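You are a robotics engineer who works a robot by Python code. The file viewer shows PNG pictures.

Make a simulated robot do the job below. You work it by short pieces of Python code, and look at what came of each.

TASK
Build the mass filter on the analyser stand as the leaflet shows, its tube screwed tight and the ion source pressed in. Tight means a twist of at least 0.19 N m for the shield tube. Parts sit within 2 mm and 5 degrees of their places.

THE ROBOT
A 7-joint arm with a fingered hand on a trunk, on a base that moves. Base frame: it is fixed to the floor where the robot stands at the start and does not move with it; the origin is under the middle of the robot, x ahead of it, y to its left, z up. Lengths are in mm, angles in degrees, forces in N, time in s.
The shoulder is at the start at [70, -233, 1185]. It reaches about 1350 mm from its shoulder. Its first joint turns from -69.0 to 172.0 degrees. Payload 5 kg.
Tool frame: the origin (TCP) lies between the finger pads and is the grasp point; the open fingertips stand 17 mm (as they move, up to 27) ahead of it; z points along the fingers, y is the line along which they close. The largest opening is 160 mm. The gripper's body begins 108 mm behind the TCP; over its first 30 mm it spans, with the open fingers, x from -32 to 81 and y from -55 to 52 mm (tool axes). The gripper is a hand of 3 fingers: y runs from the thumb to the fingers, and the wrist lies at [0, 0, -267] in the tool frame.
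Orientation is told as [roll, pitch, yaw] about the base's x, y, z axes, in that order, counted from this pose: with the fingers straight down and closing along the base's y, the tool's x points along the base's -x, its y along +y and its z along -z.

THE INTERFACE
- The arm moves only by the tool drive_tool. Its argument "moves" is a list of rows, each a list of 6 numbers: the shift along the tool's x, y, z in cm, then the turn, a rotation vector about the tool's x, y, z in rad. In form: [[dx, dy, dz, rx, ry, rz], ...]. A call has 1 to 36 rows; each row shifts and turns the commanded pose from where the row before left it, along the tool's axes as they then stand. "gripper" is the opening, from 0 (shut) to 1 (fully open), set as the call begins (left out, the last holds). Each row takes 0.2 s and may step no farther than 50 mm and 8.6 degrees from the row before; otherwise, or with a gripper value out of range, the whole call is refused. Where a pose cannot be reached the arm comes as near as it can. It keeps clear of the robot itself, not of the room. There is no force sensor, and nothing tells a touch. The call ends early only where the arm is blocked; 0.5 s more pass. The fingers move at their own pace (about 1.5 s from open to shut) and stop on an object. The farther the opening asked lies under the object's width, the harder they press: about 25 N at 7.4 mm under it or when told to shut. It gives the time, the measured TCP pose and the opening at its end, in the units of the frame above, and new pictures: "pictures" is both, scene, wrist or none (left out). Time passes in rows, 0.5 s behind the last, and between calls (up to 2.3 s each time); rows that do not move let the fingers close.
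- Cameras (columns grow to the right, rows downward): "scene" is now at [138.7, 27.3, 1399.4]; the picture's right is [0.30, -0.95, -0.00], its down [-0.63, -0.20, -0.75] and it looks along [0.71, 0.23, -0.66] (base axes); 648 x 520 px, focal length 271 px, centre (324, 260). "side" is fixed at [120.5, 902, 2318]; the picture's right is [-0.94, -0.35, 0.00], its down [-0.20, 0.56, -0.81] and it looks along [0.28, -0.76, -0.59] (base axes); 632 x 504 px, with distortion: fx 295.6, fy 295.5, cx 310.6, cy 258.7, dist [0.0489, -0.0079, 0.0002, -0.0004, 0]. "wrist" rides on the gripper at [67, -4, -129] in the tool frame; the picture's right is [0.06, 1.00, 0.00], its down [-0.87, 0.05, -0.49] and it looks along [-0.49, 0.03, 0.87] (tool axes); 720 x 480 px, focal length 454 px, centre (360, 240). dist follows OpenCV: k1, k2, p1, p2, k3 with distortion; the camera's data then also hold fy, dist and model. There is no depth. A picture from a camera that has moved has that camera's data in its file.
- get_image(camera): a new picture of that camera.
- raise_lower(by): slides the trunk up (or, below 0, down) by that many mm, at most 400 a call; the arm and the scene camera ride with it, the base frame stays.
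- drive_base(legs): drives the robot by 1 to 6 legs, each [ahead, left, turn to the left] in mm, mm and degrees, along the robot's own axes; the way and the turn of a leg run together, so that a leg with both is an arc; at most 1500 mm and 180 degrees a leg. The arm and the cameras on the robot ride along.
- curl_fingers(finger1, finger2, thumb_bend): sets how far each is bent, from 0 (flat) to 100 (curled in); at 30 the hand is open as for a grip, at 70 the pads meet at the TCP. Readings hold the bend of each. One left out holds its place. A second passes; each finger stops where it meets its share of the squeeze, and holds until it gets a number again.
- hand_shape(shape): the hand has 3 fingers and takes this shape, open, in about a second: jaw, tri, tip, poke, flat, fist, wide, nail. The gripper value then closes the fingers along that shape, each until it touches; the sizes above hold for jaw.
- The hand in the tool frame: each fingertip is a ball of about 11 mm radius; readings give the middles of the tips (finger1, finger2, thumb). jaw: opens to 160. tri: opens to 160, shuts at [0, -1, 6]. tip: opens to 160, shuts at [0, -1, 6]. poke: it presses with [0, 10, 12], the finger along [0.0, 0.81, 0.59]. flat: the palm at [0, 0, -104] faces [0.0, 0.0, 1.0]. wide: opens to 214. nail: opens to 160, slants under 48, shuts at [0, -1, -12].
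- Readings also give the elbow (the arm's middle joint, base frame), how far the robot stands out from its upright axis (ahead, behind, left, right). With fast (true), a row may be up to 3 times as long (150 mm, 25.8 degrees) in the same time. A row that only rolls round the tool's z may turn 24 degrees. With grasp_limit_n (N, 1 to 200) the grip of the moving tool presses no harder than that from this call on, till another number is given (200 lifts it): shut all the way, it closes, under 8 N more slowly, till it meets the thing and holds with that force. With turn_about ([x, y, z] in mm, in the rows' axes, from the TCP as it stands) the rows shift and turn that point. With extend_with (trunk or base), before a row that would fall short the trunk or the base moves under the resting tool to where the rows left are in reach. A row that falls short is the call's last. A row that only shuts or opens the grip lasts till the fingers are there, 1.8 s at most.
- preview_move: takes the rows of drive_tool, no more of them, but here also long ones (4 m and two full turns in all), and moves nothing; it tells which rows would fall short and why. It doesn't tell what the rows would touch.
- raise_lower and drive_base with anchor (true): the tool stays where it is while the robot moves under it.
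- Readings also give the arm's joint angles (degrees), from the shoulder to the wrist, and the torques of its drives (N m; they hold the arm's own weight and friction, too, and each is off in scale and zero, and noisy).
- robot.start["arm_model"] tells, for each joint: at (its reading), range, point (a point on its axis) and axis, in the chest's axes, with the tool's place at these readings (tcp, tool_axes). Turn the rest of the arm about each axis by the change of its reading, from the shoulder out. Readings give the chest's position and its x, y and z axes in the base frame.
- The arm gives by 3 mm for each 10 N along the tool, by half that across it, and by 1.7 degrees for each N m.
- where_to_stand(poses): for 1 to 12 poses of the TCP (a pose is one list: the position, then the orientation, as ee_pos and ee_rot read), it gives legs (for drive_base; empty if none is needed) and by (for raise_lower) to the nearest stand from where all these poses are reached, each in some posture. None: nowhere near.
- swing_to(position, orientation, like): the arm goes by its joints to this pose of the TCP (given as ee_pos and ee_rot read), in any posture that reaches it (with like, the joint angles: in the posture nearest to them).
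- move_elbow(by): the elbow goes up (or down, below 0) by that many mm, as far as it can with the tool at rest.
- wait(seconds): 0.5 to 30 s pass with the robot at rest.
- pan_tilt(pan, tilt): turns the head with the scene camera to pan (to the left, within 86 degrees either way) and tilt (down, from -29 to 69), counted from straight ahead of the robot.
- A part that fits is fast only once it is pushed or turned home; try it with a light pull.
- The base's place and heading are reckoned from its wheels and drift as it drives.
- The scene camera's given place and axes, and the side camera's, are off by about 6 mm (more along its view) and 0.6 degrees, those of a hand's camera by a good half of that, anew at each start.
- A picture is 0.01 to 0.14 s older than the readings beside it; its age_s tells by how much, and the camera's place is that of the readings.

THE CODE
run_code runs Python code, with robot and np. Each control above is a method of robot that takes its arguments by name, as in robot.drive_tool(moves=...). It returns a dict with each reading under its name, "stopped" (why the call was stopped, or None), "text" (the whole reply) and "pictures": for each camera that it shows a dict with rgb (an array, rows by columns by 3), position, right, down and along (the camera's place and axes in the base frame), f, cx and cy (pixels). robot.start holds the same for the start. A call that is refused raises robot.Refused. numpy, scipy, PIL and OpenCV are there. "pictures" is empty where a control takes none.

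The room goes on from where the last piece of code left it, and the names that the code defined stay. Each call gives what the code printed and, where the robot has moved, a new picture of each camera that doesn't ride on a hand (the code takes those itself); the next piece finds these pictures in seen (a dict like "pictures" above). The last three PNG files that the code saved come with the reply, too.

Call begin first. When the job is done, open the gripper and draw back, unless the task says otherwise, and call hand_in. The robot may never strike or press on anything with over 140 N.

Request:
begin()

```text
The code runs in /workdir/runs/start0.
time: 0.0
ee_pos: [285.1, 386.7, 1124.2]
ee_rot: [0.0, 0.1, 0.1]
width: 160.0
shape: jaw
bend: [30.0, 30.0, 30.0]
fingertips: [[15.7, 90.1, 7.1], [-14.5, 89.2, 6.6], [-0.4, -92.2, 5.5]]
joint angles: [125.5, -20.8, -73.2, 103.9, -83.7, 32.3, 131.6]
joint torques: [28.29, 16.24, 17.85, -8.37, -0.01, 0.03, 0.26]
elbow: [479.7, 1.4, 1494.4]
trunk travel left (down, up): [-575.0, 365.0]
robot x, y, heading: [0.3, -1.2, 0.2]
stands out: [587.0, 280.0, 490.0, 322.0]
chest position: [3.4, 0.7, 1185.2]
chest axes: [[1.0, 0.0, -0.0031], [0.0, 1.0, -0.0004], [0.0031, 0.0004, 1.0]]
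head pan, tilt: [17.5, 41.4]
at 0 s; pictures: scene, side
```

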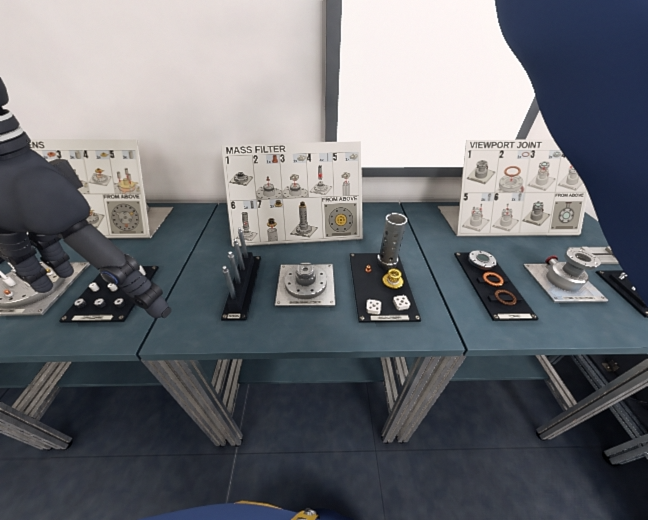

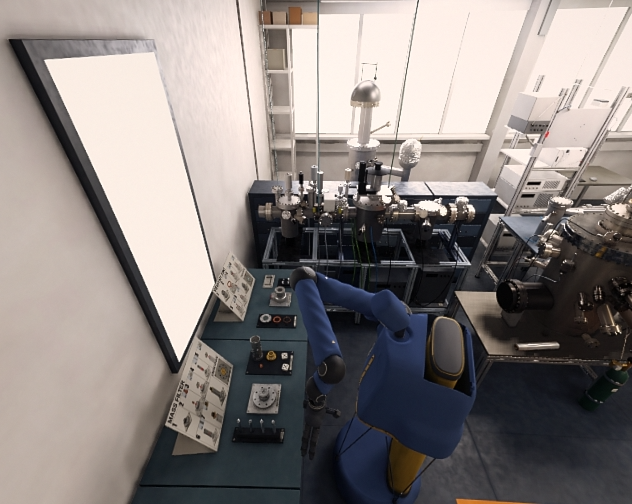

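```python
from PIL import Image
import cv2, json
s=robot.start
for k,v in s.items():
    if k!='pictures': print(k, v)
for k,p in s['pictures'].items():
    print(k,{a:b for a,b in p.items() if a!='rgb'})
im=s['pictures']['scene']['rgb']
Image.fromarray(im[130:340,200:440]).resize((1200,1050),Image.LANCZOS).save('a.png')
r=robot.get_image(camera='wrist')
print(r.keys())
p=r['pictures']['wrist']
print({a:b for a,b in p.items() if a!='rgb'})
Image.fromarray(p['rgb']).save('w.png')
```

```text
stopped None
text time: 0.0
ee_pos: [285.1, 386.7, 1124.2]
ee_rot: [0.0, 0.1, 0.1]
width: 160.0
shape: jaw
bend: [30.0, 30.0, 30.0]
fingertips: [[15.7, 90.1, 7.1], [-14.5, 89.2, 6.6], [-0.4, -92.2, 5.5]]
joint angles: [125.5, -20.8, -73.2, 103.9, -83.7, 32.3, 131.6]
joint torques: [28.29, 16.24, 17.85, -8.37, -0.01, 0.03, 0.26]
elbow: [479.7, 1.4, 1494.4]
trunk travel left (down, up): [-575.0, 365.0]
robot x, y, heading: [0.3, -1.2, 0.2]
stands out: [587.0, 280.0, 490.0, 322.0]
chest position: [3.4, 0.7, 1185.2]
chest axes: [[1.0, 0.0, -0.0031], [0.0, 1.0, -0.0004], [0.0031, 0.0004, 1.0]]
head pan, tilt: [17.5, 41.4]
time 0.0
ee_pos [285.1, 386.7, 1124.2]
ee_rot [0.0, 0.1, 0.1]
width 160.0
shape jaw
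bend [30.0, 30.0, 30.0]
fingertips [[15.7, 90.1, 7.1], [-14.5, 89.2, 6.6], [-0.4, -92.2, 5.5]]
joint angles [125.5, -20.8, -73.2, 103.9, -83.7, 32.3, 131.6]
joint torques [28.29, 16.24, 17.85, -8.37, -0.01, 0.03, 0.26]
elbow [479.7, 1.4, 1494.4]
trunk travel left (down, up) [-575.0, 365.0]
robot x, y, heading [0.3, -1.2, 0.2]
stands out [587.0, 280.0, 490.0, 322.0]
chest position [3.4, 0.7, 1185.2]
chest axes [[1.0, 0.0, -0.0031], [0.0, 1.0, -0.0004], [0.0031, 0.0004, 1.0]]
head pan, tilt [17.5, 41.4]
arm_model {'at': [125.52, -20.83, -73.17, 103.93, -83.68, 32.33, 131.57], 'range': [[-66.0, 170.0], [-23.0, 147.0], [-147.0, 147.0], [2.0, 144.0], [-84.0, 84.0], [-115.0, 115.0], [-172.0, 172.0]], 'point': [[66.3, -145.8, 0.7], [66.3, -233.7, 0.6], [194.2, -173.8, 92.6], [475.8, -0.4, 308.4], [238.6, 352.7, 288.1], [276.7, 386.2, 208.7], [277.0, 386.2, 153.7]], 'axis': [[0.0, -1.0, -0.0004], [0.5835, 0.0003, -0.8121], [0.759, 0.3554, 0.5455], [-0.4749, -0.2709, 0.8373], [0.6294, 0.5604, 0.5383], [-0.6636, 0.7481, -0.0029], [0.005, 0.0006, -1.0]], 'slides': [False, False, False, False, False, False, False], 'tcp': [278.1, 386.4, -58.0], 'tool_axes': [[-1.0, -0.0001, -0.005], [-0.0001, 1.0, 0.0006], [0.005, 0.0006, -1.0]]}
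scene {'position': array([ 138.7,   27.3, 1399.4]), 'right': array([ 3.014e-01, -9.535e-01, -5.000e-04]), 'down': array([-0.6333, -0.1997, -0.7477]), 'along': array([ 0.7128,  0.2257, -0.664 ]), 'f': 271.1, 'cx': 324.0, 'cy': 260.0, 'age_s': 0.041}
wrist {'position': array([ 220.4,  383.1, 1253.3]), 'right': array([-0.062 ,  0.9981,  0.0016]), 'down': array([0.8698, 0.0532, 0.4906]), 'along': array([ 0.4895,  0.0318, -0.8714]), 'f': 454.2, 'cx': 360.0, 'cy': 240.0, 'age_s': 0.048}
side {'position': array([ 120.5,  902. , 2318. ]), 'right': array([-0.9382, -0.346 ,  0.    ]), 'down': array([-0.2048,  0.5554, -0.806 ]), 'along': array([ 0.2788, -0.7562, -0.5919]), 'f': 295.6, 'cx': 310.6, 'cy': 258.7, 'fy': 295.5, 'dist': array([ 0.0489, -0.0079,  0.0002, -0.0004,  0.    ]), 'model': 'radial', 'age_s': 0.09}
dict_keys(['stopped', 'text', 'taken', 'pictures'])
{'position': array([ 220.4,  383.1, 1253.3]), 'right': array([-0.062 ,  0.9981,  0.0016]), 'down': array([0.8698, 0.0532, 0.4906]), 'along': array([ 0.4895,  0.0318, -0.8714]), 'f': 454.2, 'cx': 360.0, 'cy': 240.0, 'age_s': 0.048}
at 0 s; pictures: a.png, w.png
```

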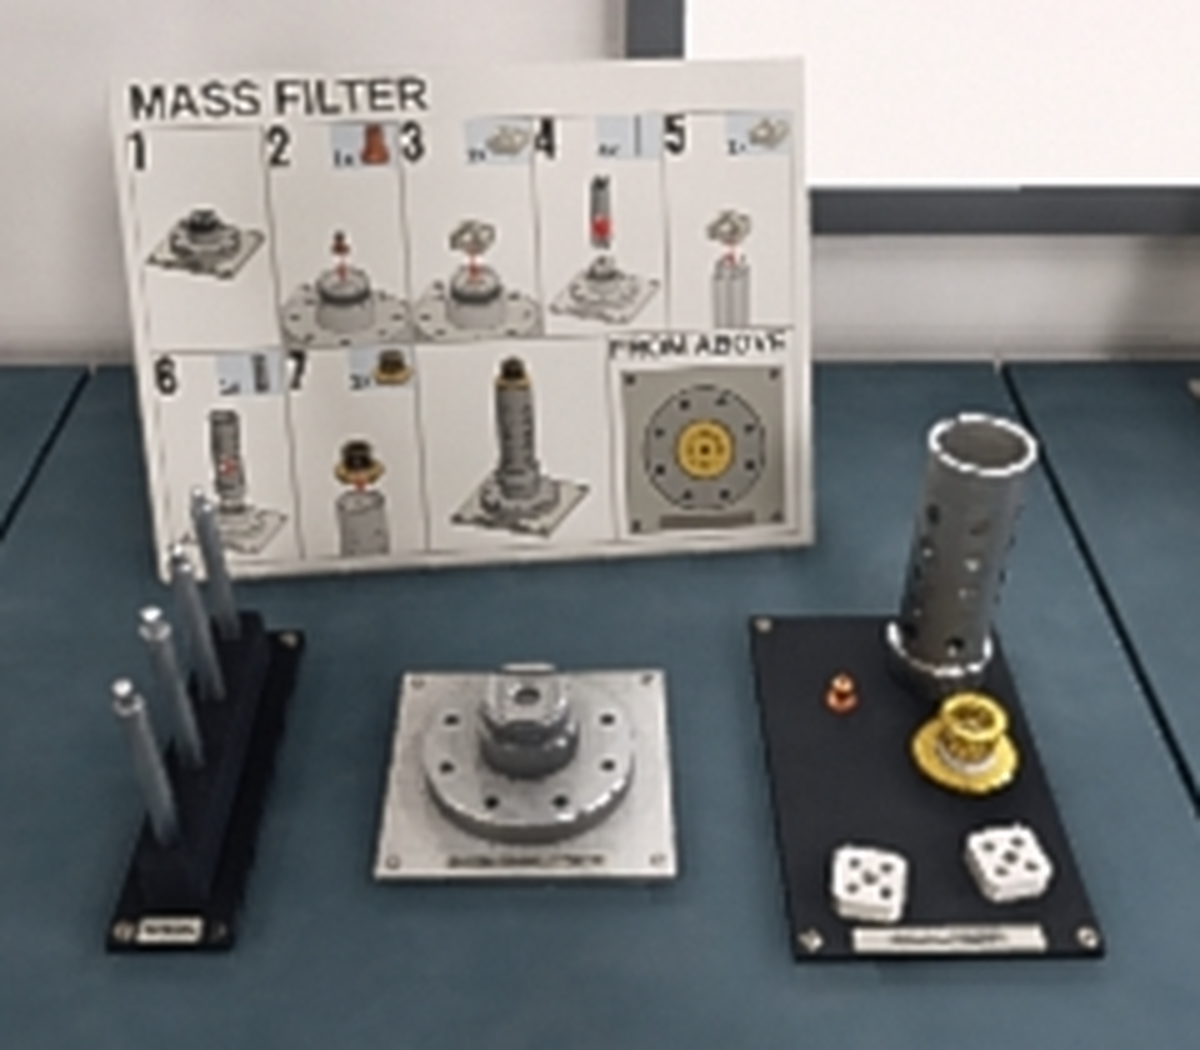

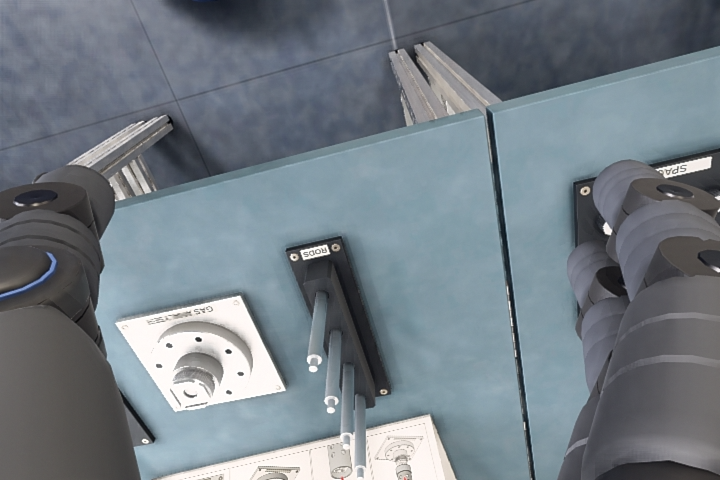

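```python
from scipy.spatial.transform import Rotation as Rot
np.set_printoptions(precision=2,suppress=True,linewidth=150)
R0=np.diag([-1.,1,-1])
def rpy2R(r): return Rot.from_euler('xyz',r,degrees=True).as_matrix()@R0
def R2rpy(R): return Rot.from_matrix(R@R0).as_euler('xyz',degrees=True)
def ray(p,u,v):
    if 'dist' in p:
        K=np.array([[p['f'],0,p['cx']],[0,p['fy'],p['cy']],[0,0,1]])
        x,y=cv2.undistortPoints(np.array([[[u,v]]],float),K,np.array(p['dist']))[0,0]
    else:
        x=(u-p['cx'])/p['f']; y=(v-p['cy'])/p['f']
    d=p['along']+x*p['right']+y*p['down']
    return np.array(p['position'],float),d/np.linalg.norm(d)
def onz(p,u,v,z):
    o,d=ray(p,u,v); return o+d*(z-o[2])/d[2]
def proj(p,X):
    d=np.asarray(X,float)-p['position']; z=d@p['along']
    return np.stack([p['cx']+p['f']*(d@p['right'])/z,p['cy']+p['f']*(d@p['down'])/z],-1)
def tri(obs):
    A=np.zeros((3,3));b=np.zeros(3)
    for p,u,v in obs:
        o,d=ray(p,u,v);M=np.eye(3)-np.outer(d,d);A+=M;b+=M@o
    X=np.linalg.solve(A,b)
    return X,[np.round(proj(p,X)-[u,v],1).tolist() for p,u,v in obs]
S0=s['pictures']['scene'];W0=p
def sc(x,y): return (S0,200+x/5,130+y/5)
for n,a,b in [('stand fl',(378,878),(241,294)),('stand fr',(678,876),(116,322)),('stand bl',(405,672),(287,390)),('rod0',(123,688),(315,369)),('rod1',(150,613),(331,410)),('rackscrew',(122,930),(336,247)),('hole',(527,695),(191,392))]:
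    print(n,tri([sc(*a),(W0,*b)]))
```

```text
stand fl (array([515.89, 274.9 , 859.45]), [[-0.1, 0.2], [-0.0, 0.4]])
stand fr (array([565.98, 131.8 , 855.43]), [[-0.0, 0.1], [-0.0, 0.3]])
stand bl (array([654.61, 322.23, 864.08]), [[-0.1, 0.6], [0.1, 1.6]])
rod0 (array([484.61, 364.69, 993.47]), [[-0.0, 0.2], [0.0, 0.6]])
rod1 (array([529.48, 378.8 , 995.51]), [[-0.0, 0.6], [0.1, 1.8]])
rackscrew (array([444.87, 374.15, 868.98]), [[0.1, -0.2], [0.0, -0.6]])
hole (array([610.59, 227.67, 912.26]), [[-0.1, 0.8], [-0.1, 2.0]])
at 0 s; pictures: none, as the robot has not moved
```

```python
for n,a in [('BL',(160,585)),('BR',(815,545)),('tube',(940,680)),('src',(965,760)),('sp1',(868,890)),('sp2',(1010,870)),('cup',(842,705))]:
    print(n,onz(*sc(*a),855))
SD=s['pictures']['side']
print('TL',tri([(S0,222,143),(SD,168,424)])[0],'TR',tri([(S0,360.6,141.4),(SD,195,338)])[0])
last=dict(s)
def upd(r):
    global last
    if 'ee_pos' in r: last=r
    return r
def pose(): return np.array(last['ee_pos'],float),rpy2R(last['ee_rot'])
def st(r=None):
    r=r or last
    print('t',r['time'],'pos',r['ee_pos'],'rot',r['ee_rot'],'w',r['width'],'stop',r['stopped'],'\n  q',r['joint angles'],'tq',r['joint torques'],'bend',r['bend'])
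def rows_between(p0,Ra,p1,Rb,step=40,astep=7.5,n=None):
    rv=Rot.from_matrix(Ra.T@Rb).as_rotvec()
    if n is None: n=int(max(1,np.ceil(np.linalg.norm(p1-p0)/step),np.ceil(np.degrees(np.linalg.norm(rv))/astep)))
    rows=[]
    for i in range(n):
        Ri=Ra@Rot.from_rotvec(rv*i/n).as_matrix()
        rows.append(list(Ri.T@(p1-p0)/n/10)+list(rv/n))
    return [[float(x) for x in r] for r in rows]
def prev(p1,Rb):
    p0,Ra=pose()
    r=robot.preview_move(moves=rows_between(p0,Ra,np.array(p1,float),Rb));print(r['text']);return r
CAMP=np.array([67,-4,-129.])
def wrist(name=None,rot=True):
    p=robot.get_image(camera='wrist')['pictures']['wrist']
    if name: Image.fromarray(p['rgb']).save(name)
    return p
Rv=rpy2R([0,-25,15])
cam=np.array([530,240,1140.])
pv=cam-Rv@CAMP
print(pv, Rv@np.array([-.49,.03,.87]))
prev(pv,Rv)
```

```text
BL [694.29 511.78 855.  ]
BR [861.88 120.7  855.  ]
tube [754.5   24.25 855.  ]
src [693.1    2.37 855.  ]
sp1 [586.96  38.16 855.  ]
sp2 [621.58 -28.87 855.  ]
cup [716.06  75.46 855.  ]
TL [ 828.95  563.31 1125.43] TR [1003.3   185.93 1112.66]
[ 640.28  273.69 1051.4 ] [ 0.78  0.24 -0.58]
every row is in reach
fingertips at the last pose, as now bent (base frame): [[606.0, 358.0, 1040.0], [632.0, 365.0, 1053.0], [665.0, 185.0, 1048.0]]
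at 0 s; pictures: scene, side
```

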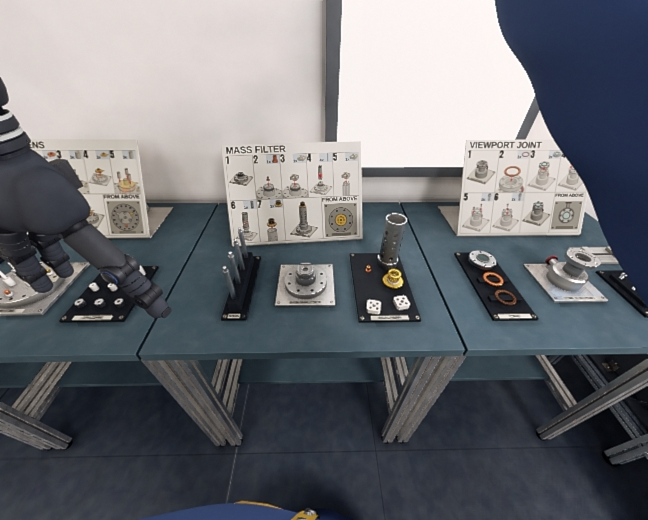

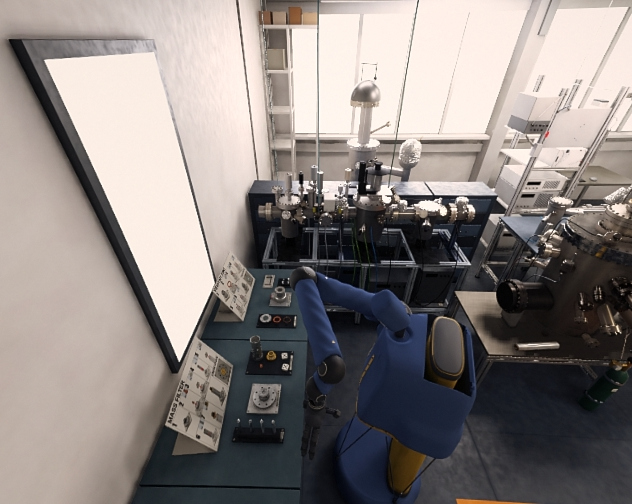

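```python
def go(p1,Rb=None,gripper=None,step=40,astep=7.5,n=None,quiet=False,**kw):
    p0,Ra=pose()
    if Rb is None: Rb=Ra
    rows=rows_between(p0,Ra,np.array(p1,float),Rb,step,astep,n)
    for i in range(0,len(rows),36):
        a=dict(moves=rows[i:i+36],**kw)
        if gripper is not None: a['gripper']=gripper
        r=upd(robot.drive_tool(**a))
        if r['stopped']: print('STOPPED',r['text']);break
    if not quiet: st()
    return r
Rv=rpy2R([0,-30,22])
cam=np.array([590,240,1160.])
pv=cam-Rv@CAMP
print(pv)
go([350,370,1140],rpy2R([0,-5,5]))
go(pv,Rv)
L1=wrist()
Image.fromarray(L1['rgb'][::-1,::-1]).resize((1440,960),Image.LANCZOS).save('w.png')
```

```text
[ 702.1   289.61 1081.78]
t 1.7 pos [349.5, 370.2, 1140.2] rot [0.1, -5.0, 5.1] w 160.1 stop None 
  q [136.1, -15.3, -82.6, 105.0, -72.5, 35.9, 123.8] tq [27.95, 18.58, 15.49, -10.21, 0.03, -0.05, 0.36] bend [30.0, 30.0, 30.0]
t 4.7 pos [701.9, 289.2, 1081.0] rot [0.0, -29.9, 21.9] w 160.1 stop None 
  q [132.8, -2.7, -109.8, 104.4, -56.3, 5.9, 88.5] tq [41.5, 10.72, 15.72, -10.07, 0.11, -0.99, 0.37] bend [30.0, 30.0, 30.0]
at 5 s; pictures: scene, side, w.png
```

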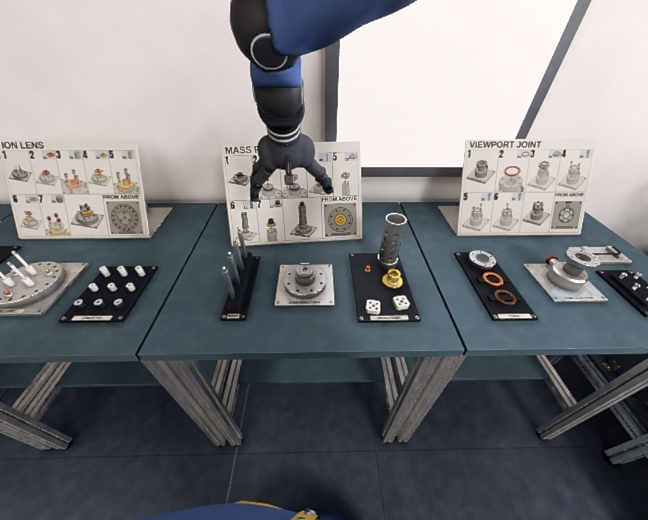

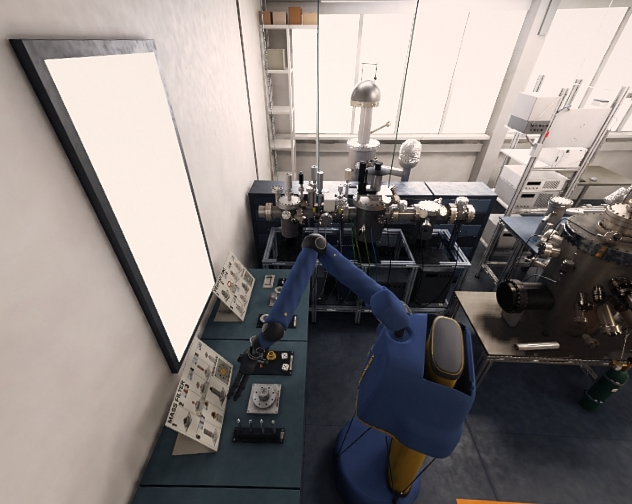

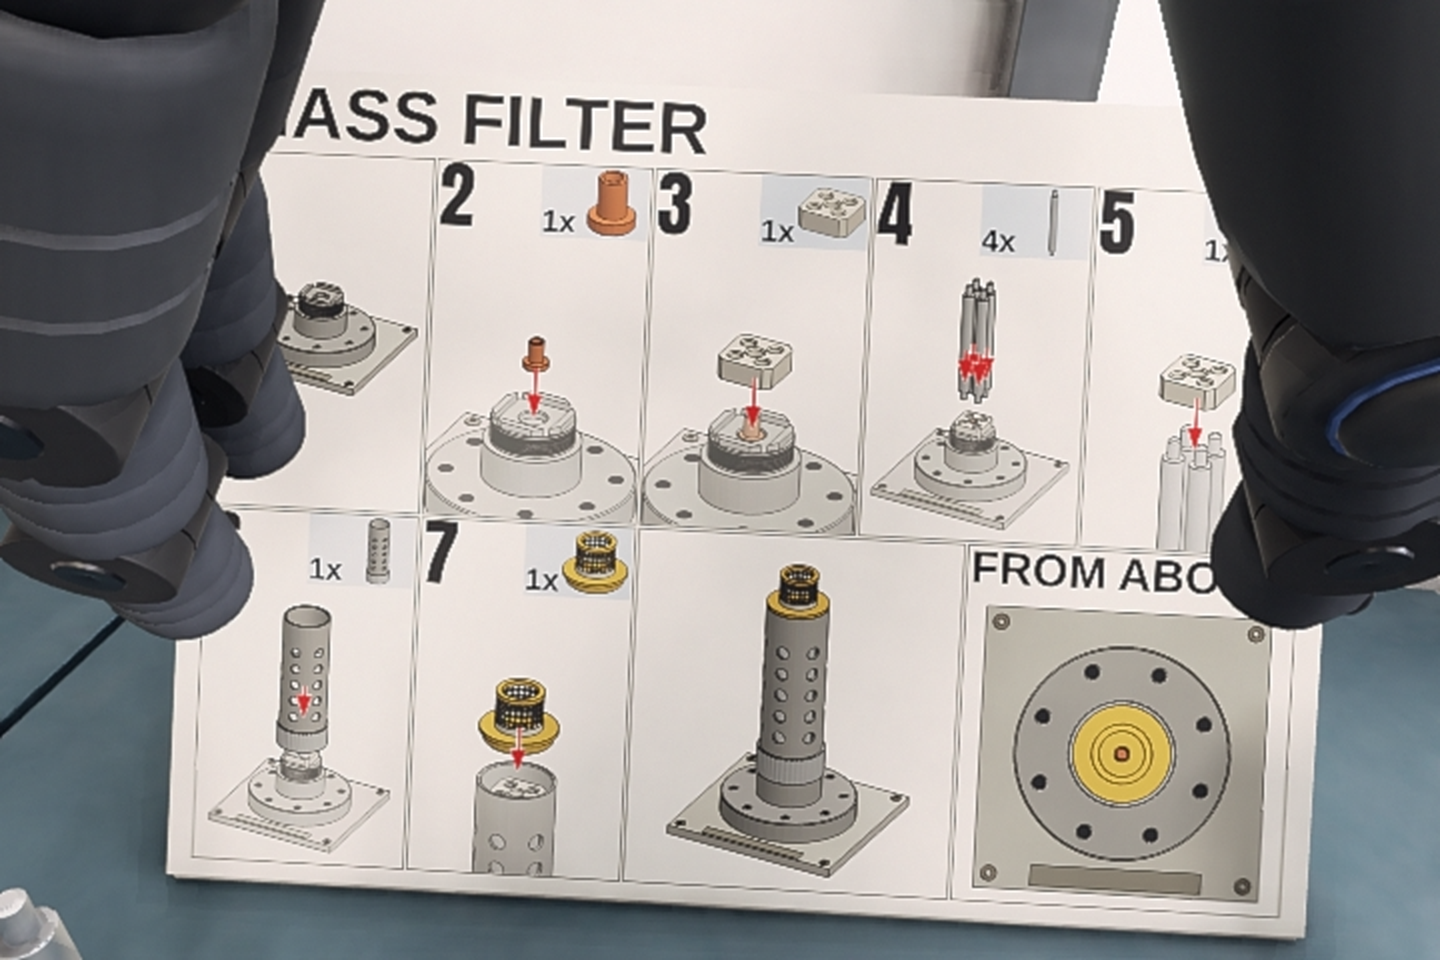

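```python
def crop(p,u,v,w,h,k,name,rot=False):
    im=p['rgb'];M=np.array([[k,0,-(u-w/2)*k+ (k-1)/2*0],[0,k,-(v-h/2)*k]],float)
    o=cv2.warpAffine(im,M,(int(w*k),int(h*k)),flags=cv2.INTER_CUBIC)
    if rot:o=o[::-1,::-1]
    Image.fromarray(o).save(name)
p0,Ra=pose()
go(p0+np.array([85,45,-20]))
L2=wrist()
Image.fromarray(L2['rgb'][::-1,::-1]).resize((1440,960),Image.LANCZOS).save('w.png')
```

```text
t 5.9 pos [788.2, 334.1, 1063.2] rot [-0.1, -29.9, 21.9] w 160.1 stop None 
  q [128.3, -7.6, -113.5, 90.4, -54.5, 8.1, 80.4] tq [44.15, 12.55, 15.05, -10.19, 0.38, -0.8, 0.29] bend [30.0, 30.0, 30.0]
at 6 s; pictures: scene, side, w.png
```

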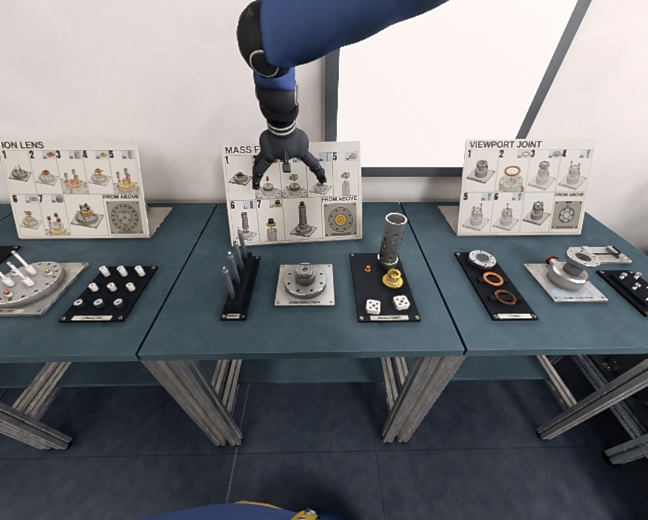

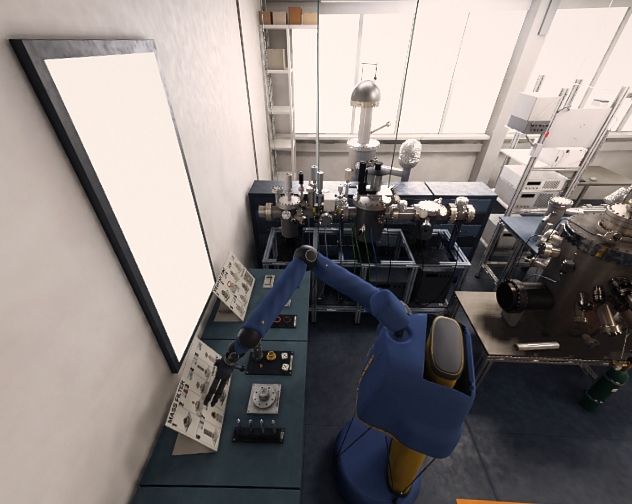

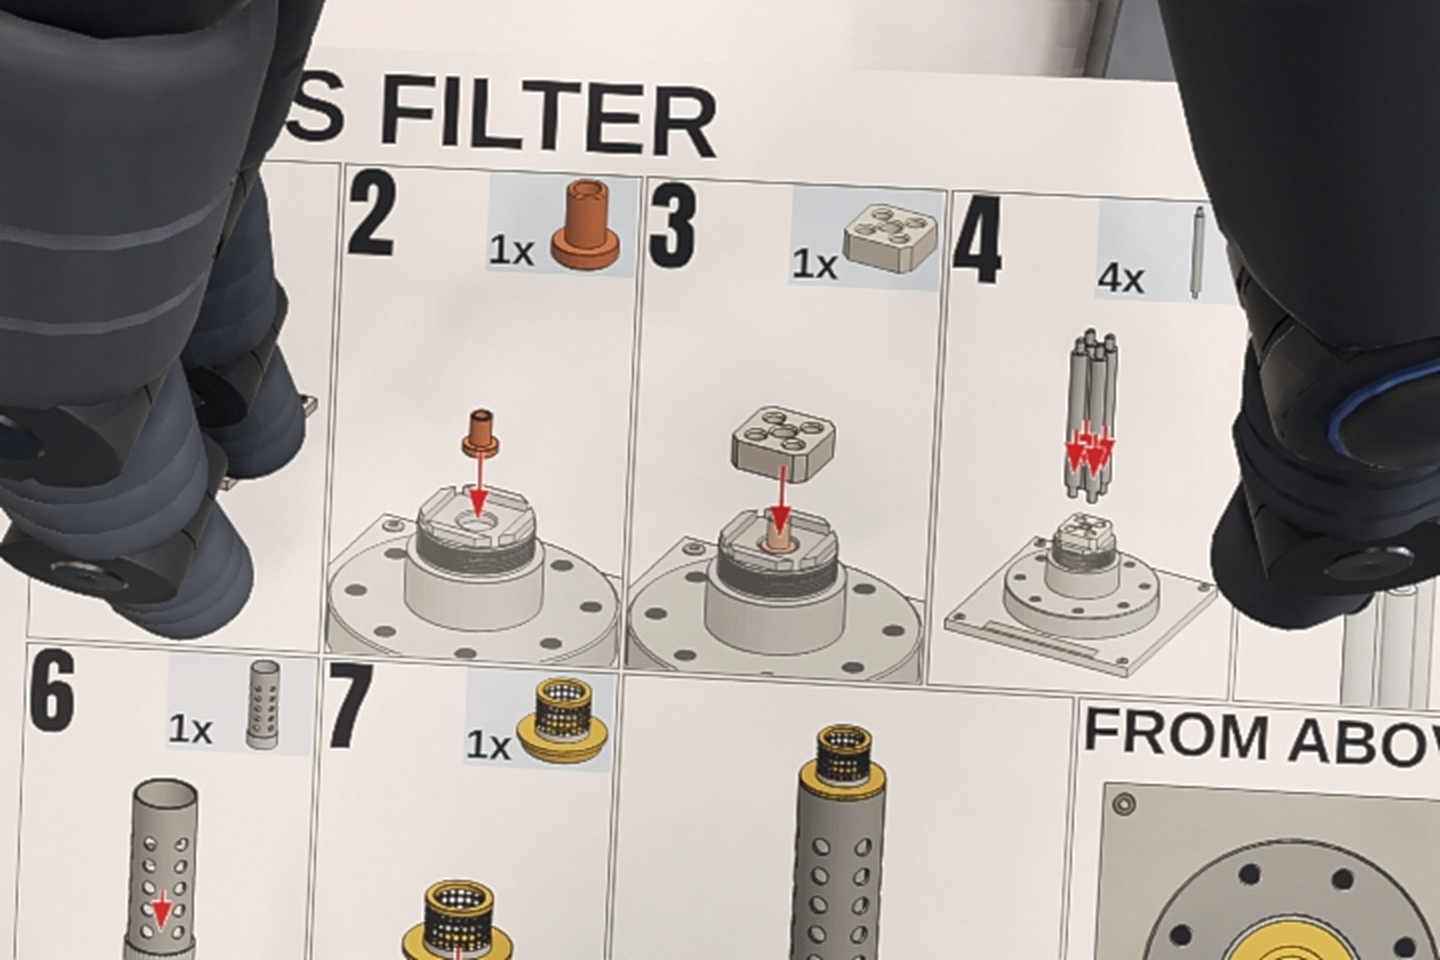

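```python
crop(L2,720-320,480-250,330,200,4.5,'a.png',True)
p0,Ra=pose()
go(p0+np.array([30,-85,0]))
L3=wrist()
Image.fromarray(L3['rgb'][::-1,::-1]).resize((1440,960),Image.LANCZOS).save('b.png')
go([680,230,1090],rpy2R([0,-10,19]))
go([640,238,1040],rpy2R([0,0,19]))
V1=wrist()
Image.fromarray(V1['rgb']).resize((1440,960),Image.LANCZOS).save('w.png')
```

```text
t 7.6 pos [819.5, 246.7, 1064.8] rot [0.0, -29.9, 21.9] w 160.1 stop None 
  q [128.5, 0.3, -116.1, 95.4, -52.4, 6.7, 76.6] tq [46.6, 7.81, 15.81, -10.41, 0.45, -0.54, 0.25] bend [30.0, 30.0, 30.0]
t 9.4 pos [677.3, 231.1, 1088.5] rot [0.1, -10.2, 19.0] w 160.1 stop None 
  q [132.0, 0.1, -109.6, 98.7, -61.9, 28.3, 82.4] tq [43.06, 9.28, 14.89, -10.71, 0.06, -0.09, 0.4] bend [30.0, 30.0, 30.0]
t 10.9 pos [639.2, 235.9, 1036.8] rot [-0.1, 0.3, 19.1] w 160.1 stop None 
  q [128.2, -2.8, -110.1, 97.0, -63.3, 35.2, 82.2] tq [42.6, 9.86, 16.08, -9.5, 0.15, 0.08, 0.26] bend [30.0, 30.0, 30.0]
at 11 s; pictures: scene, side, a.png, b.png, w.png
```

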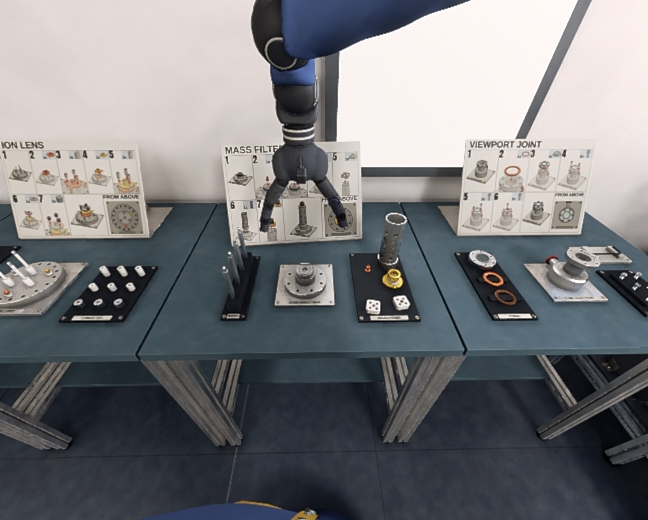

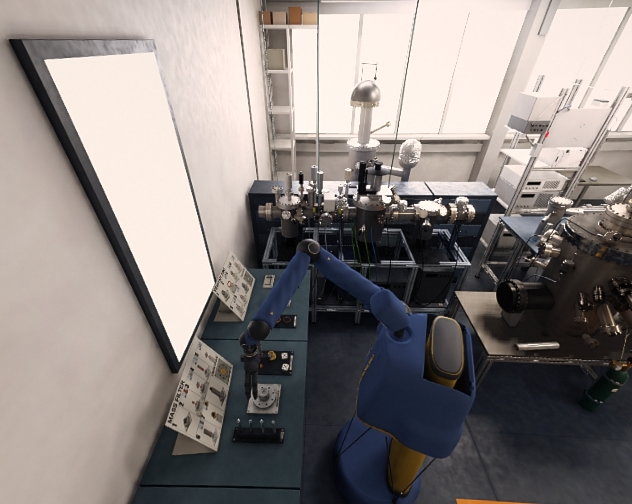

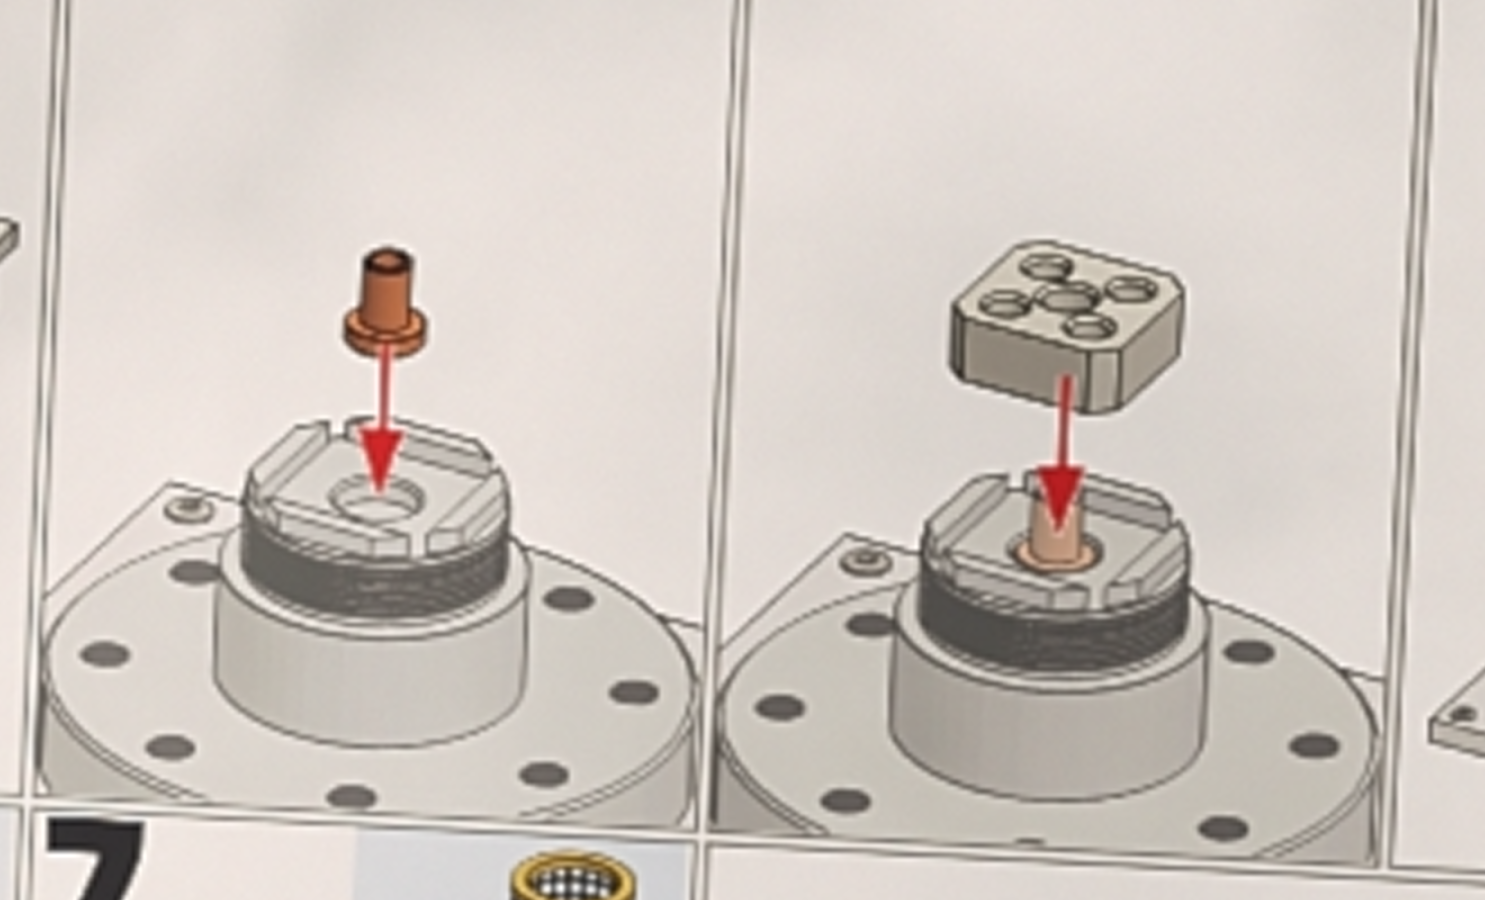

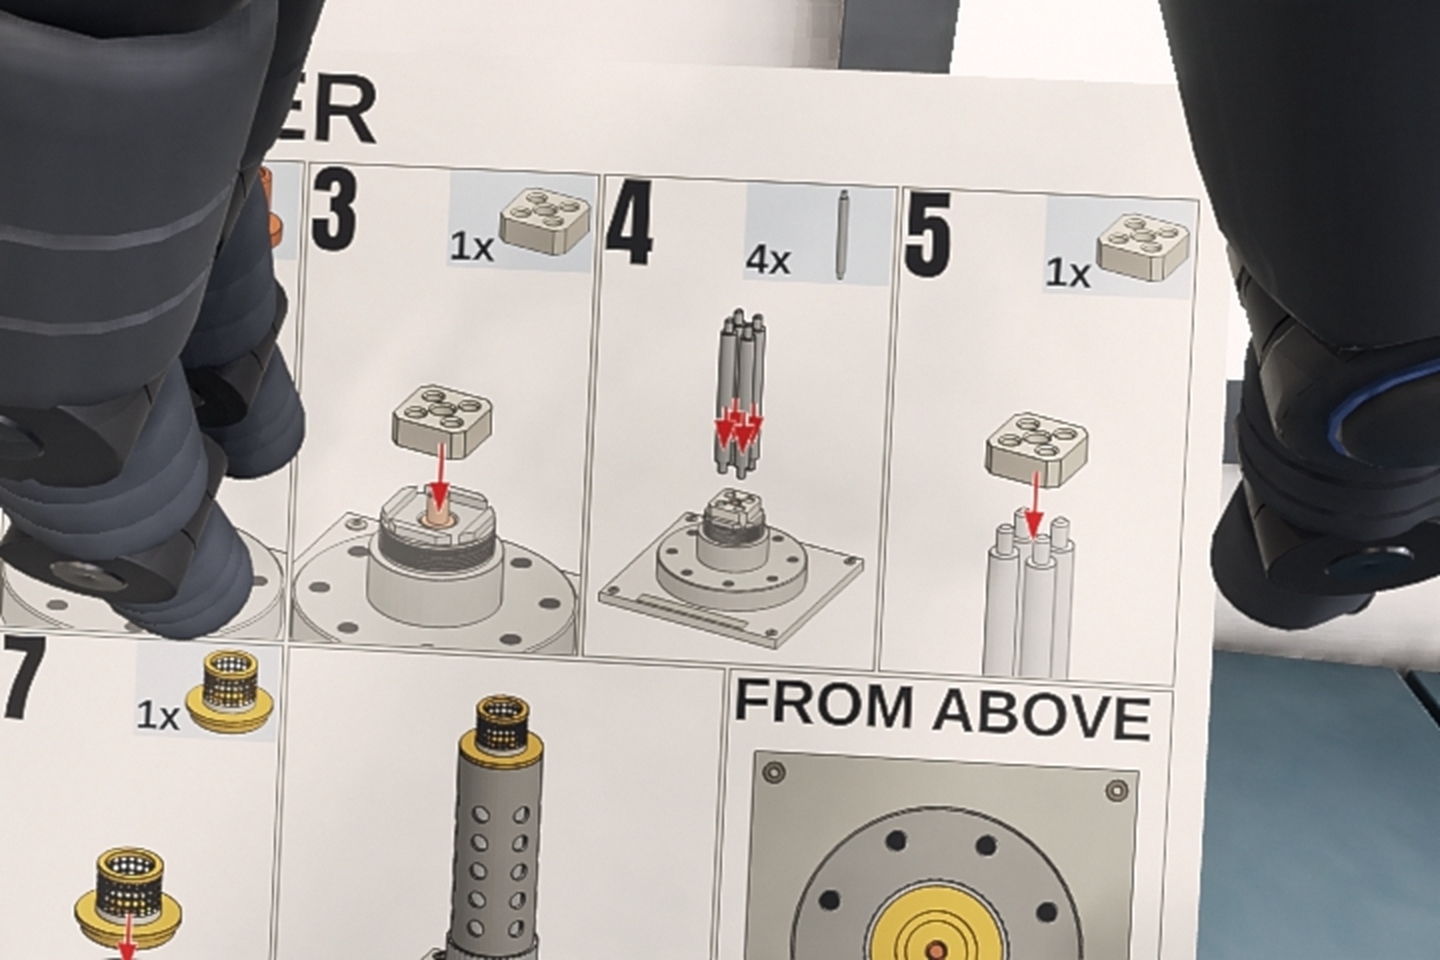

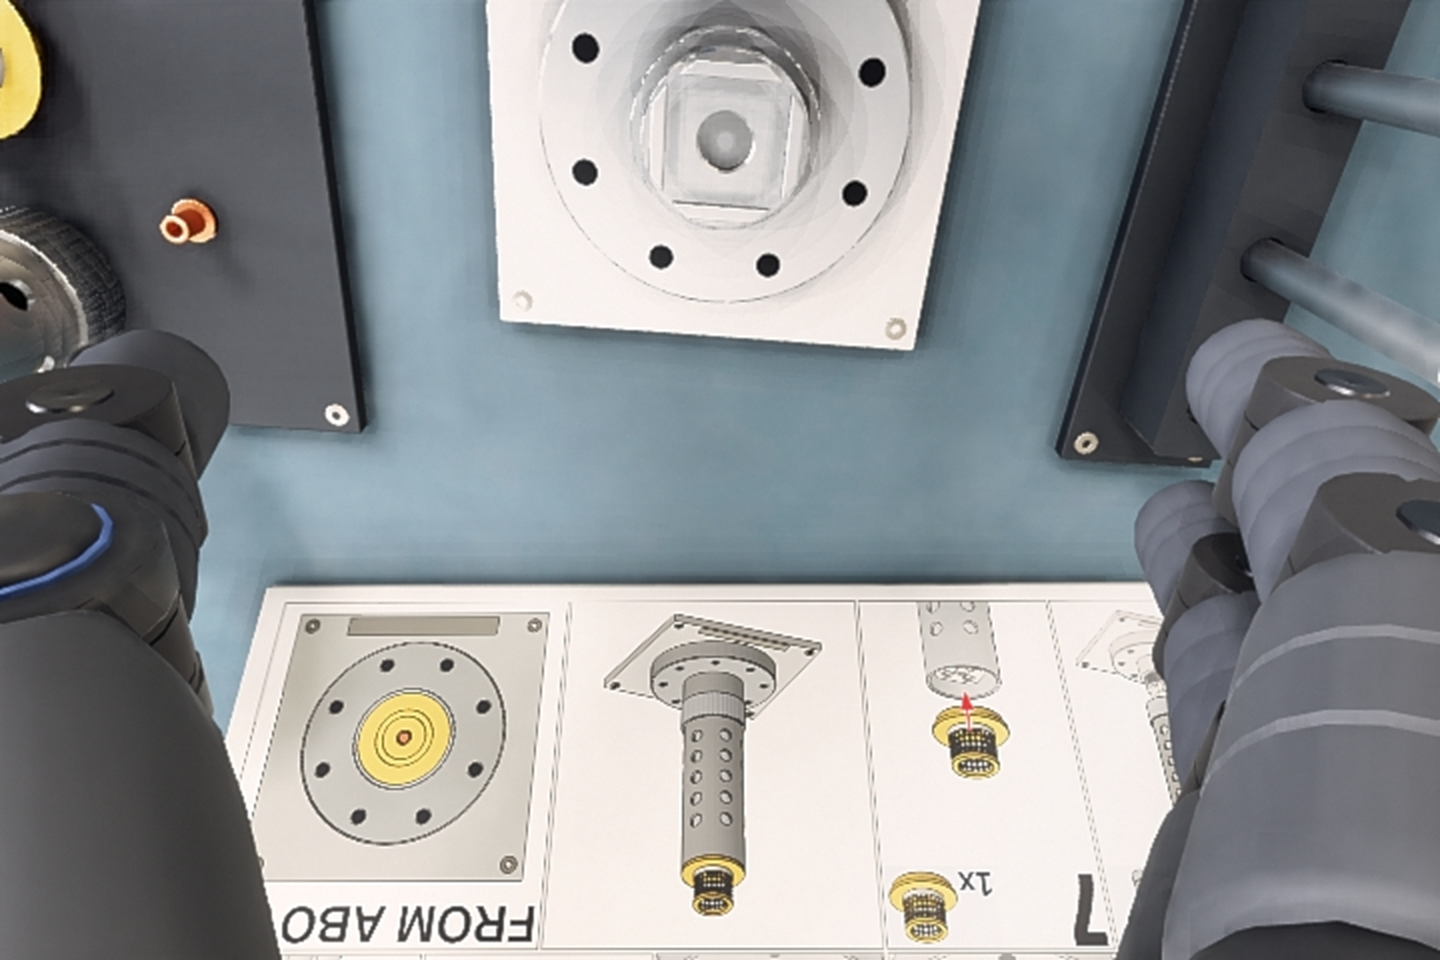

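```python
upd(robot.wait(seconds=0.5));st()
def camR(p): return np.stack([p['right'],p['down'],p['along']],1)
def snap(name=None,k=2):
    p=wrist()
    p['ee']=pose()
    if name: Image.fromarray(p['rgb']).resize((720*k,480*k),Image.LANCZOS).save(name)
    return p
p=snap()
P,R=pose()
print(R.T@(p['position']-P));print(np.round(R.T@camR(p),4).tolist())
C0=np.array([610,228,880.])
cal=[]
def look(T,rpy,dist,off=(0,0)):
    R=rpy2R(rpy)
    al=R@np.array([-.49,.03,.87]);rt=R@np.array([.06,1,0]);dn=R@np.array([-.87,.05,-.49])
    cam=T-(al+off[0]*rt+off[1]*dn)*dist
    return cam-R@CAMP,R
for rpy,d,off in [([0,0,19],310,(0,-.25)),([0,0,-25],340,(0,-.1)),([0,0,-70],350,(0.1,-.2)),([0,15,-30],330,(-.2,0.1)),([0,20,19],300,(0.1,0.0)),([10,10,60],340,(0,0)),([0,0,100],350,(0,-.2)),([-10,0,40],380,(.2,0.2))]:
    P,R=look(C0,rpy,d,off);print(rpy,P)
```

```text
t 11.4 pos [639.2, 235.9, 1036.8] rot [-0.1, 0.3, 19.1] w 160.1 stop None 
  q [128.2, -2.8, -110.1, 97.0, -63.3, 35.1, 82.2] tq [44.25, 9.02, 14.56, -9.65, 0.13, 0.13, 0.25] bend [30.0, 30.0, 30.0]
[  65.01   -5.36 -130.75]
[[0.0616, -0.8676, -0.4935], [0.998, 0.054, 0.0299], [0.0008, -0.4943, 0.8693]]
[0, 0, 19] [ 593.94  220.96 1058.67]
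[0, 0, -25] [ 544.64  253.51 1063.46]
[0, 0, -70] [ 560.1  254.  1089.8]
[0, 15, -30] [ 564.49  321.77 1050.06]
[0, 20, 19] [ 594.6   185.68 1030.79]
[10, 10, 60] [ 605.5   150.06 1058.01]
[0, 0, 100] [ 620.53  185.58 1089.8 ]
[-10, 0, 40] [ 508.38   67.89 1057.01]
at 11 s; pictures: scene, side
```

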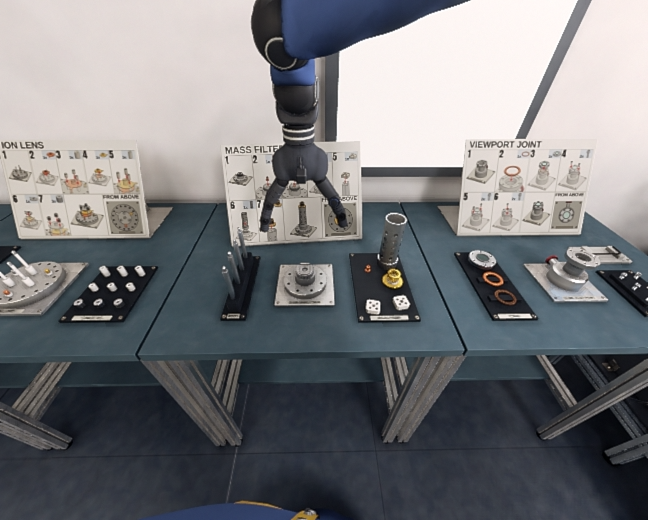

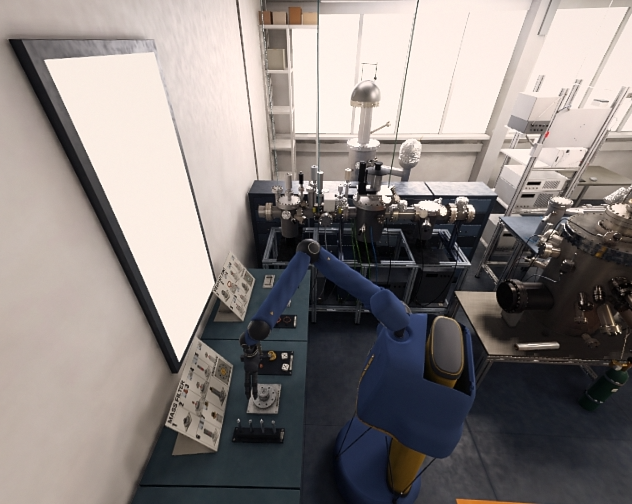

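```python
CMD=[p['ee'][0].copy(),p['ee'][1].copy()]
def gc(p1,Rb=None,gripper=None,step=40,astep=7.5,n=None,quiet=False,hold=0,**kw):
    p0,Ra=CMD
    if Rb is None: Rb=Ra
    p1=np.array(p1,float)
    rows=rows_between(p0,Ra,p1,Rb,step,astep,n)+[[0.]*6]*hold
    for i in range(0,len(rows),36):
        a=dict(moves=rows[i:i+36],**kw)
        if gripper is not None: a['gripper']=gripper
        r=upd(robot.drive_tool(**a))
        if r['stopped']: print('STOPPED',r['text']);break
    CMD[0]=p1;CMD[1]=Rb
    if not quiet: st()
    return r
def rel(p):
    P,R=p['ee'];return R.T@(p['position']-P), np.degrees(Rot.from_matrix(R.T@camR(p)@CAMR0.T).as_rotvec())
CAMR0=np.stack([[.06,1,0],[-.87,.05,-.49],[-.49,.03,.87]],1);U,_,Vt=np.linalg.svd(CAMR0);CAMR0=U@Vt
cal=[p];p['cmd']=(CMD[0].copy(),CMD[1].copy())
for rpy,d,off in [([0,0,19],310,(0,-.25)),([0,0,-25],350,(0,-.1)),([0,0,-70],350,(0.1,-.2)),([0,15,-30],360,(-.2,0.1)),([0,20,19],320,(0.1,0.0)),([10,10,60],350,(0,0)),([0,0,100],350,(0,-.2)),([-10,0,40],400,(.2,0.1))]:
    P,R=look(C0,rpy,d,off)
    r=gc(P,R,quiet=True,hold=1)
    if r['stopped']:break
    p=snap();p['cmd']=(P,R);cal.append(p)
    print(rpy,'ee-cmd',p['ee'][0]-P,'cam in ee',*rel(p),'cam in cmd',R.T@(p['position']-P),np.degrees(Rot.from_matrix(R.T@camR(p)@CAMR0.T).as_rotvec()),last['joint angles'],last['chest position'])
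def mosaic(ims,nc,name):
    while len(ims)%nc: ims=ims+[np.zeros_like(ims[0])]
    Image.fromarray(np.vstack([np.hstack(ims[i:i+nc]) for i in range(0,len(ims),nc)])).save(name)
mosaic([c['rgb'] for c in cal],3,'w.png')
```

```text
[0, 0, 19] ee-cmd [-0.14  1.54  1.03] cam in ee [  64.79   -4.2  -130.32] [ 0.03  0.   -0.25] cam in cmd [  64.88   -2.47 -131.12] [ 0.13 -0.2  -0.25] [130.4, -0.3, -106.7, 103.3, -63.6, 35.0, 86.9] [5.4, 0.4, 1184.1]
[0, 0, -25] ee-cmd [-2.18  2.81  2.65] cam in ee [  64.03   -5.37 -128.37] [ 0.06 -0.1  -0.2 ] cam in cmd [  68.13   -3.62 -130.55] [-0.14 -0.5   0.29] [127.6, -2.4, -98.0, 104.6, -70.2, 33.1, 135.7] [5.3, 0.9, 1184.3]
[0, 0, -70] ee-cmd [0.4 2.5 2.8] cam in ee [  64.91   -2.51 -128.53] [-0.04  0.01 -0.12] cam in cmd [  67.3    -2.75 -131.2 ] [-0.34 -0.09 -0.82] [120.2, -1.9, -89.7, 100.2, -83.5, 28.9, 173.1] [5.3, 0.7, 1184.7]
[0, 15, -30] ee-cmd [-2.21  4.2   2.78] cam in ee [  63.95   -4.87 -128.96] [ 0.21 -0.06 -0.19] cam in cmd [  68.93   -3.14 -130.38] [ 0.19 -0.26 -0.87] [121.4, -5.1, -97.1, 91.5, -67.0, 42.1, 134.1] [4.9, -0.9, 1183.7]
[0, 20, 19] ee-cmd [1.33 2.7  1.45] cam in ee [  66.47   -5.1  -129.83] [-0.   -0.09 -0.16] cam in cmd [  65.12   -3.23 -131.83] [ 0.27 -0.19 -0.91] [131.1, -3.8, -116.8, 94.3, -63.3, 57.9, 75.1] [5.1, -1.0, 1183.3]
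[10, 10, 60] ee-cmd [1.81 1.14 1.76] cam in ee [  66.52   -6.36 -129.42] [ 0.06 -0.12 -0.25] cam in cmd [  64.83   -7.98 -131.63] [-0.02 -0.1  -0.95] [136.7, 0.5, -121.4, 100.6, -52.4, 54.5, 40.2] [4.8, -1.9, 1184.7]
[0, 0, 100] ee-cmd [0.77 2.52 2.9 ] cam in ee [  67.11   -6.04 -128.55] [ 0.03 -0.06 -0.11] cam in cmd [  64.22   -7.84 -131.7 ] [ 0.23  0.14 -1.01] [144.7, -2.4, -123.5, 104.2, -41.3, 44.5, 8.9] [4.6, -1.5, 1184.3]
[-10, 0, 40] ee-cmd [2.79 1.68 3.2 ] cam in ee [  66.15   -6.24 -128.77] [-0.15 -0.01 -0.18] cam in cmd [  64.29   -7.22 -131.14] [ 0.25 -0.65 -0.88] [147.6, 5.4, -114.2, 122.5, -54.9, 36.1, 73.2] [4.5, -1.6, 1184.2]
at 27 s; pictures: scene, side
```

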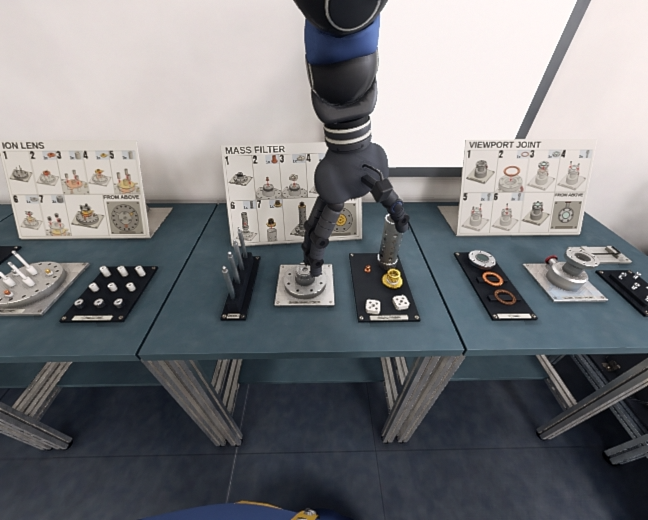

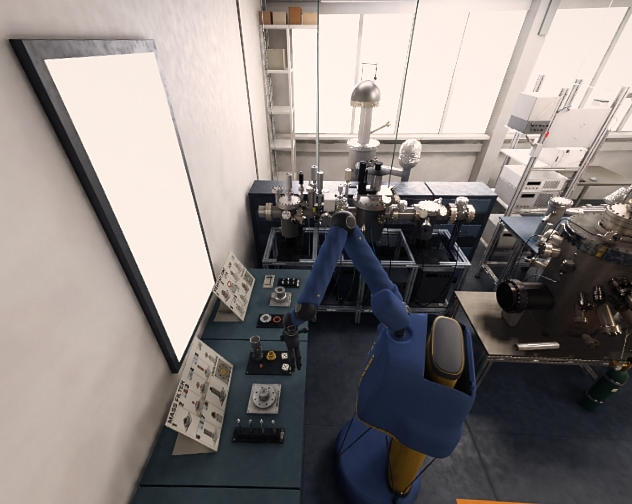

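```python
def blobs(p,th=60,amin=20,amax=900):
    g=cv2.cvtColor(p['rgb'],cv2.COLOR_RGB2GRAY).astype(float)
    n,l,stt,c=cv2.connectedComponentsWithStats((g<110).astype(np.uint8))
    out=[]
    for i in range(1,n):
        x,y,w,h,a=stt[i]
        if amin<a<amax and a>0.6*w*h and 0.5<w/h<2 and x>3 and y>3 and x+w<717 and y+h<477:
            sub=g[y-3:y+h+3,x-3:x+w+3]
            m=cv2.dilate((l[y-3:y+h+3,x-3:x+w+3]==i).astype(np.uint8),np.ones((5,5),np.uint8))>0
            bg=np.median(sub[~m]) ;lo=np.percentile(sub,10)
            if bg<140 or lo>th: continue
            wt=np.clip((bg*0.85-sub)/(bg*0.85-lo),0,1)*m
            yy,xx=np.mgrid[y-3:y+h+3,x-3:x+w+3]
            out.append(((wt*xx).sum()/wt.sum(),(wt*yy).sum()/wt.sum(),wt.sum()))
    return np.array(out)
ims=[]
for c in cal:
    b=blobs(c);im=c['rgb'].copy()
    X=np.array([onz(c,u,v,878) for u,v,a in b])
    d=X[:,:2]-C0[:2];rr=np.linalg.norm(d,axis=1);an=np.degrees(np.arctan2(d[:,1],d[:,0]))
    k=(rr>40)&(rr<62)
    print(np.round(rr[k],1),np.round(an[k]))
    for u,v,a in b[k]: cv2.circle(im,(int(u),int(v)),10,(255,0,0),1)
    ims.append(cv2.resize(im,(540,360),interpolation=cv2.INTER_AREA))
mosaic(ims,3,'w.png')
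```

```text
[47.2 51.2 44.2 52.1 49.4] [-86. -45.  77.  -6.  34.]
[42.6 46.9 40.5 49.9 44.  50.4 48.1] [-133.  -88.  127.  -46.   79.   -6.   35.]
[43.4 41.3 46.6] [-180.  132. -134.]
[43.6 44.9 43.3 44.1 45.5 46.6] [ 129.   83.  176. -137.  -92.  -48.]
[43.6 43.2 45.1 44.  46.7 47.5] [ 178.  131. -137.   84.  -92.  -49.]
[43.2 48.1 51.2 42.8 51.1 47.8] [-131.  -87.  -47.   78.   -7.   33.]
[41.6 48.5 53.3 53.9 43.1 49.9] [-128.  -84.  -45.   -7.   74.   31.]
[44.3 50.3 53.5 52.5 41.2 47.7] [-84. -41.  -2.  36. 121.  76.]
[42.8 49.1 53.3 53.2 42.8] [-129.  -85.  -46.   -8.   75.]
at 27 s; pictures: w.png
```

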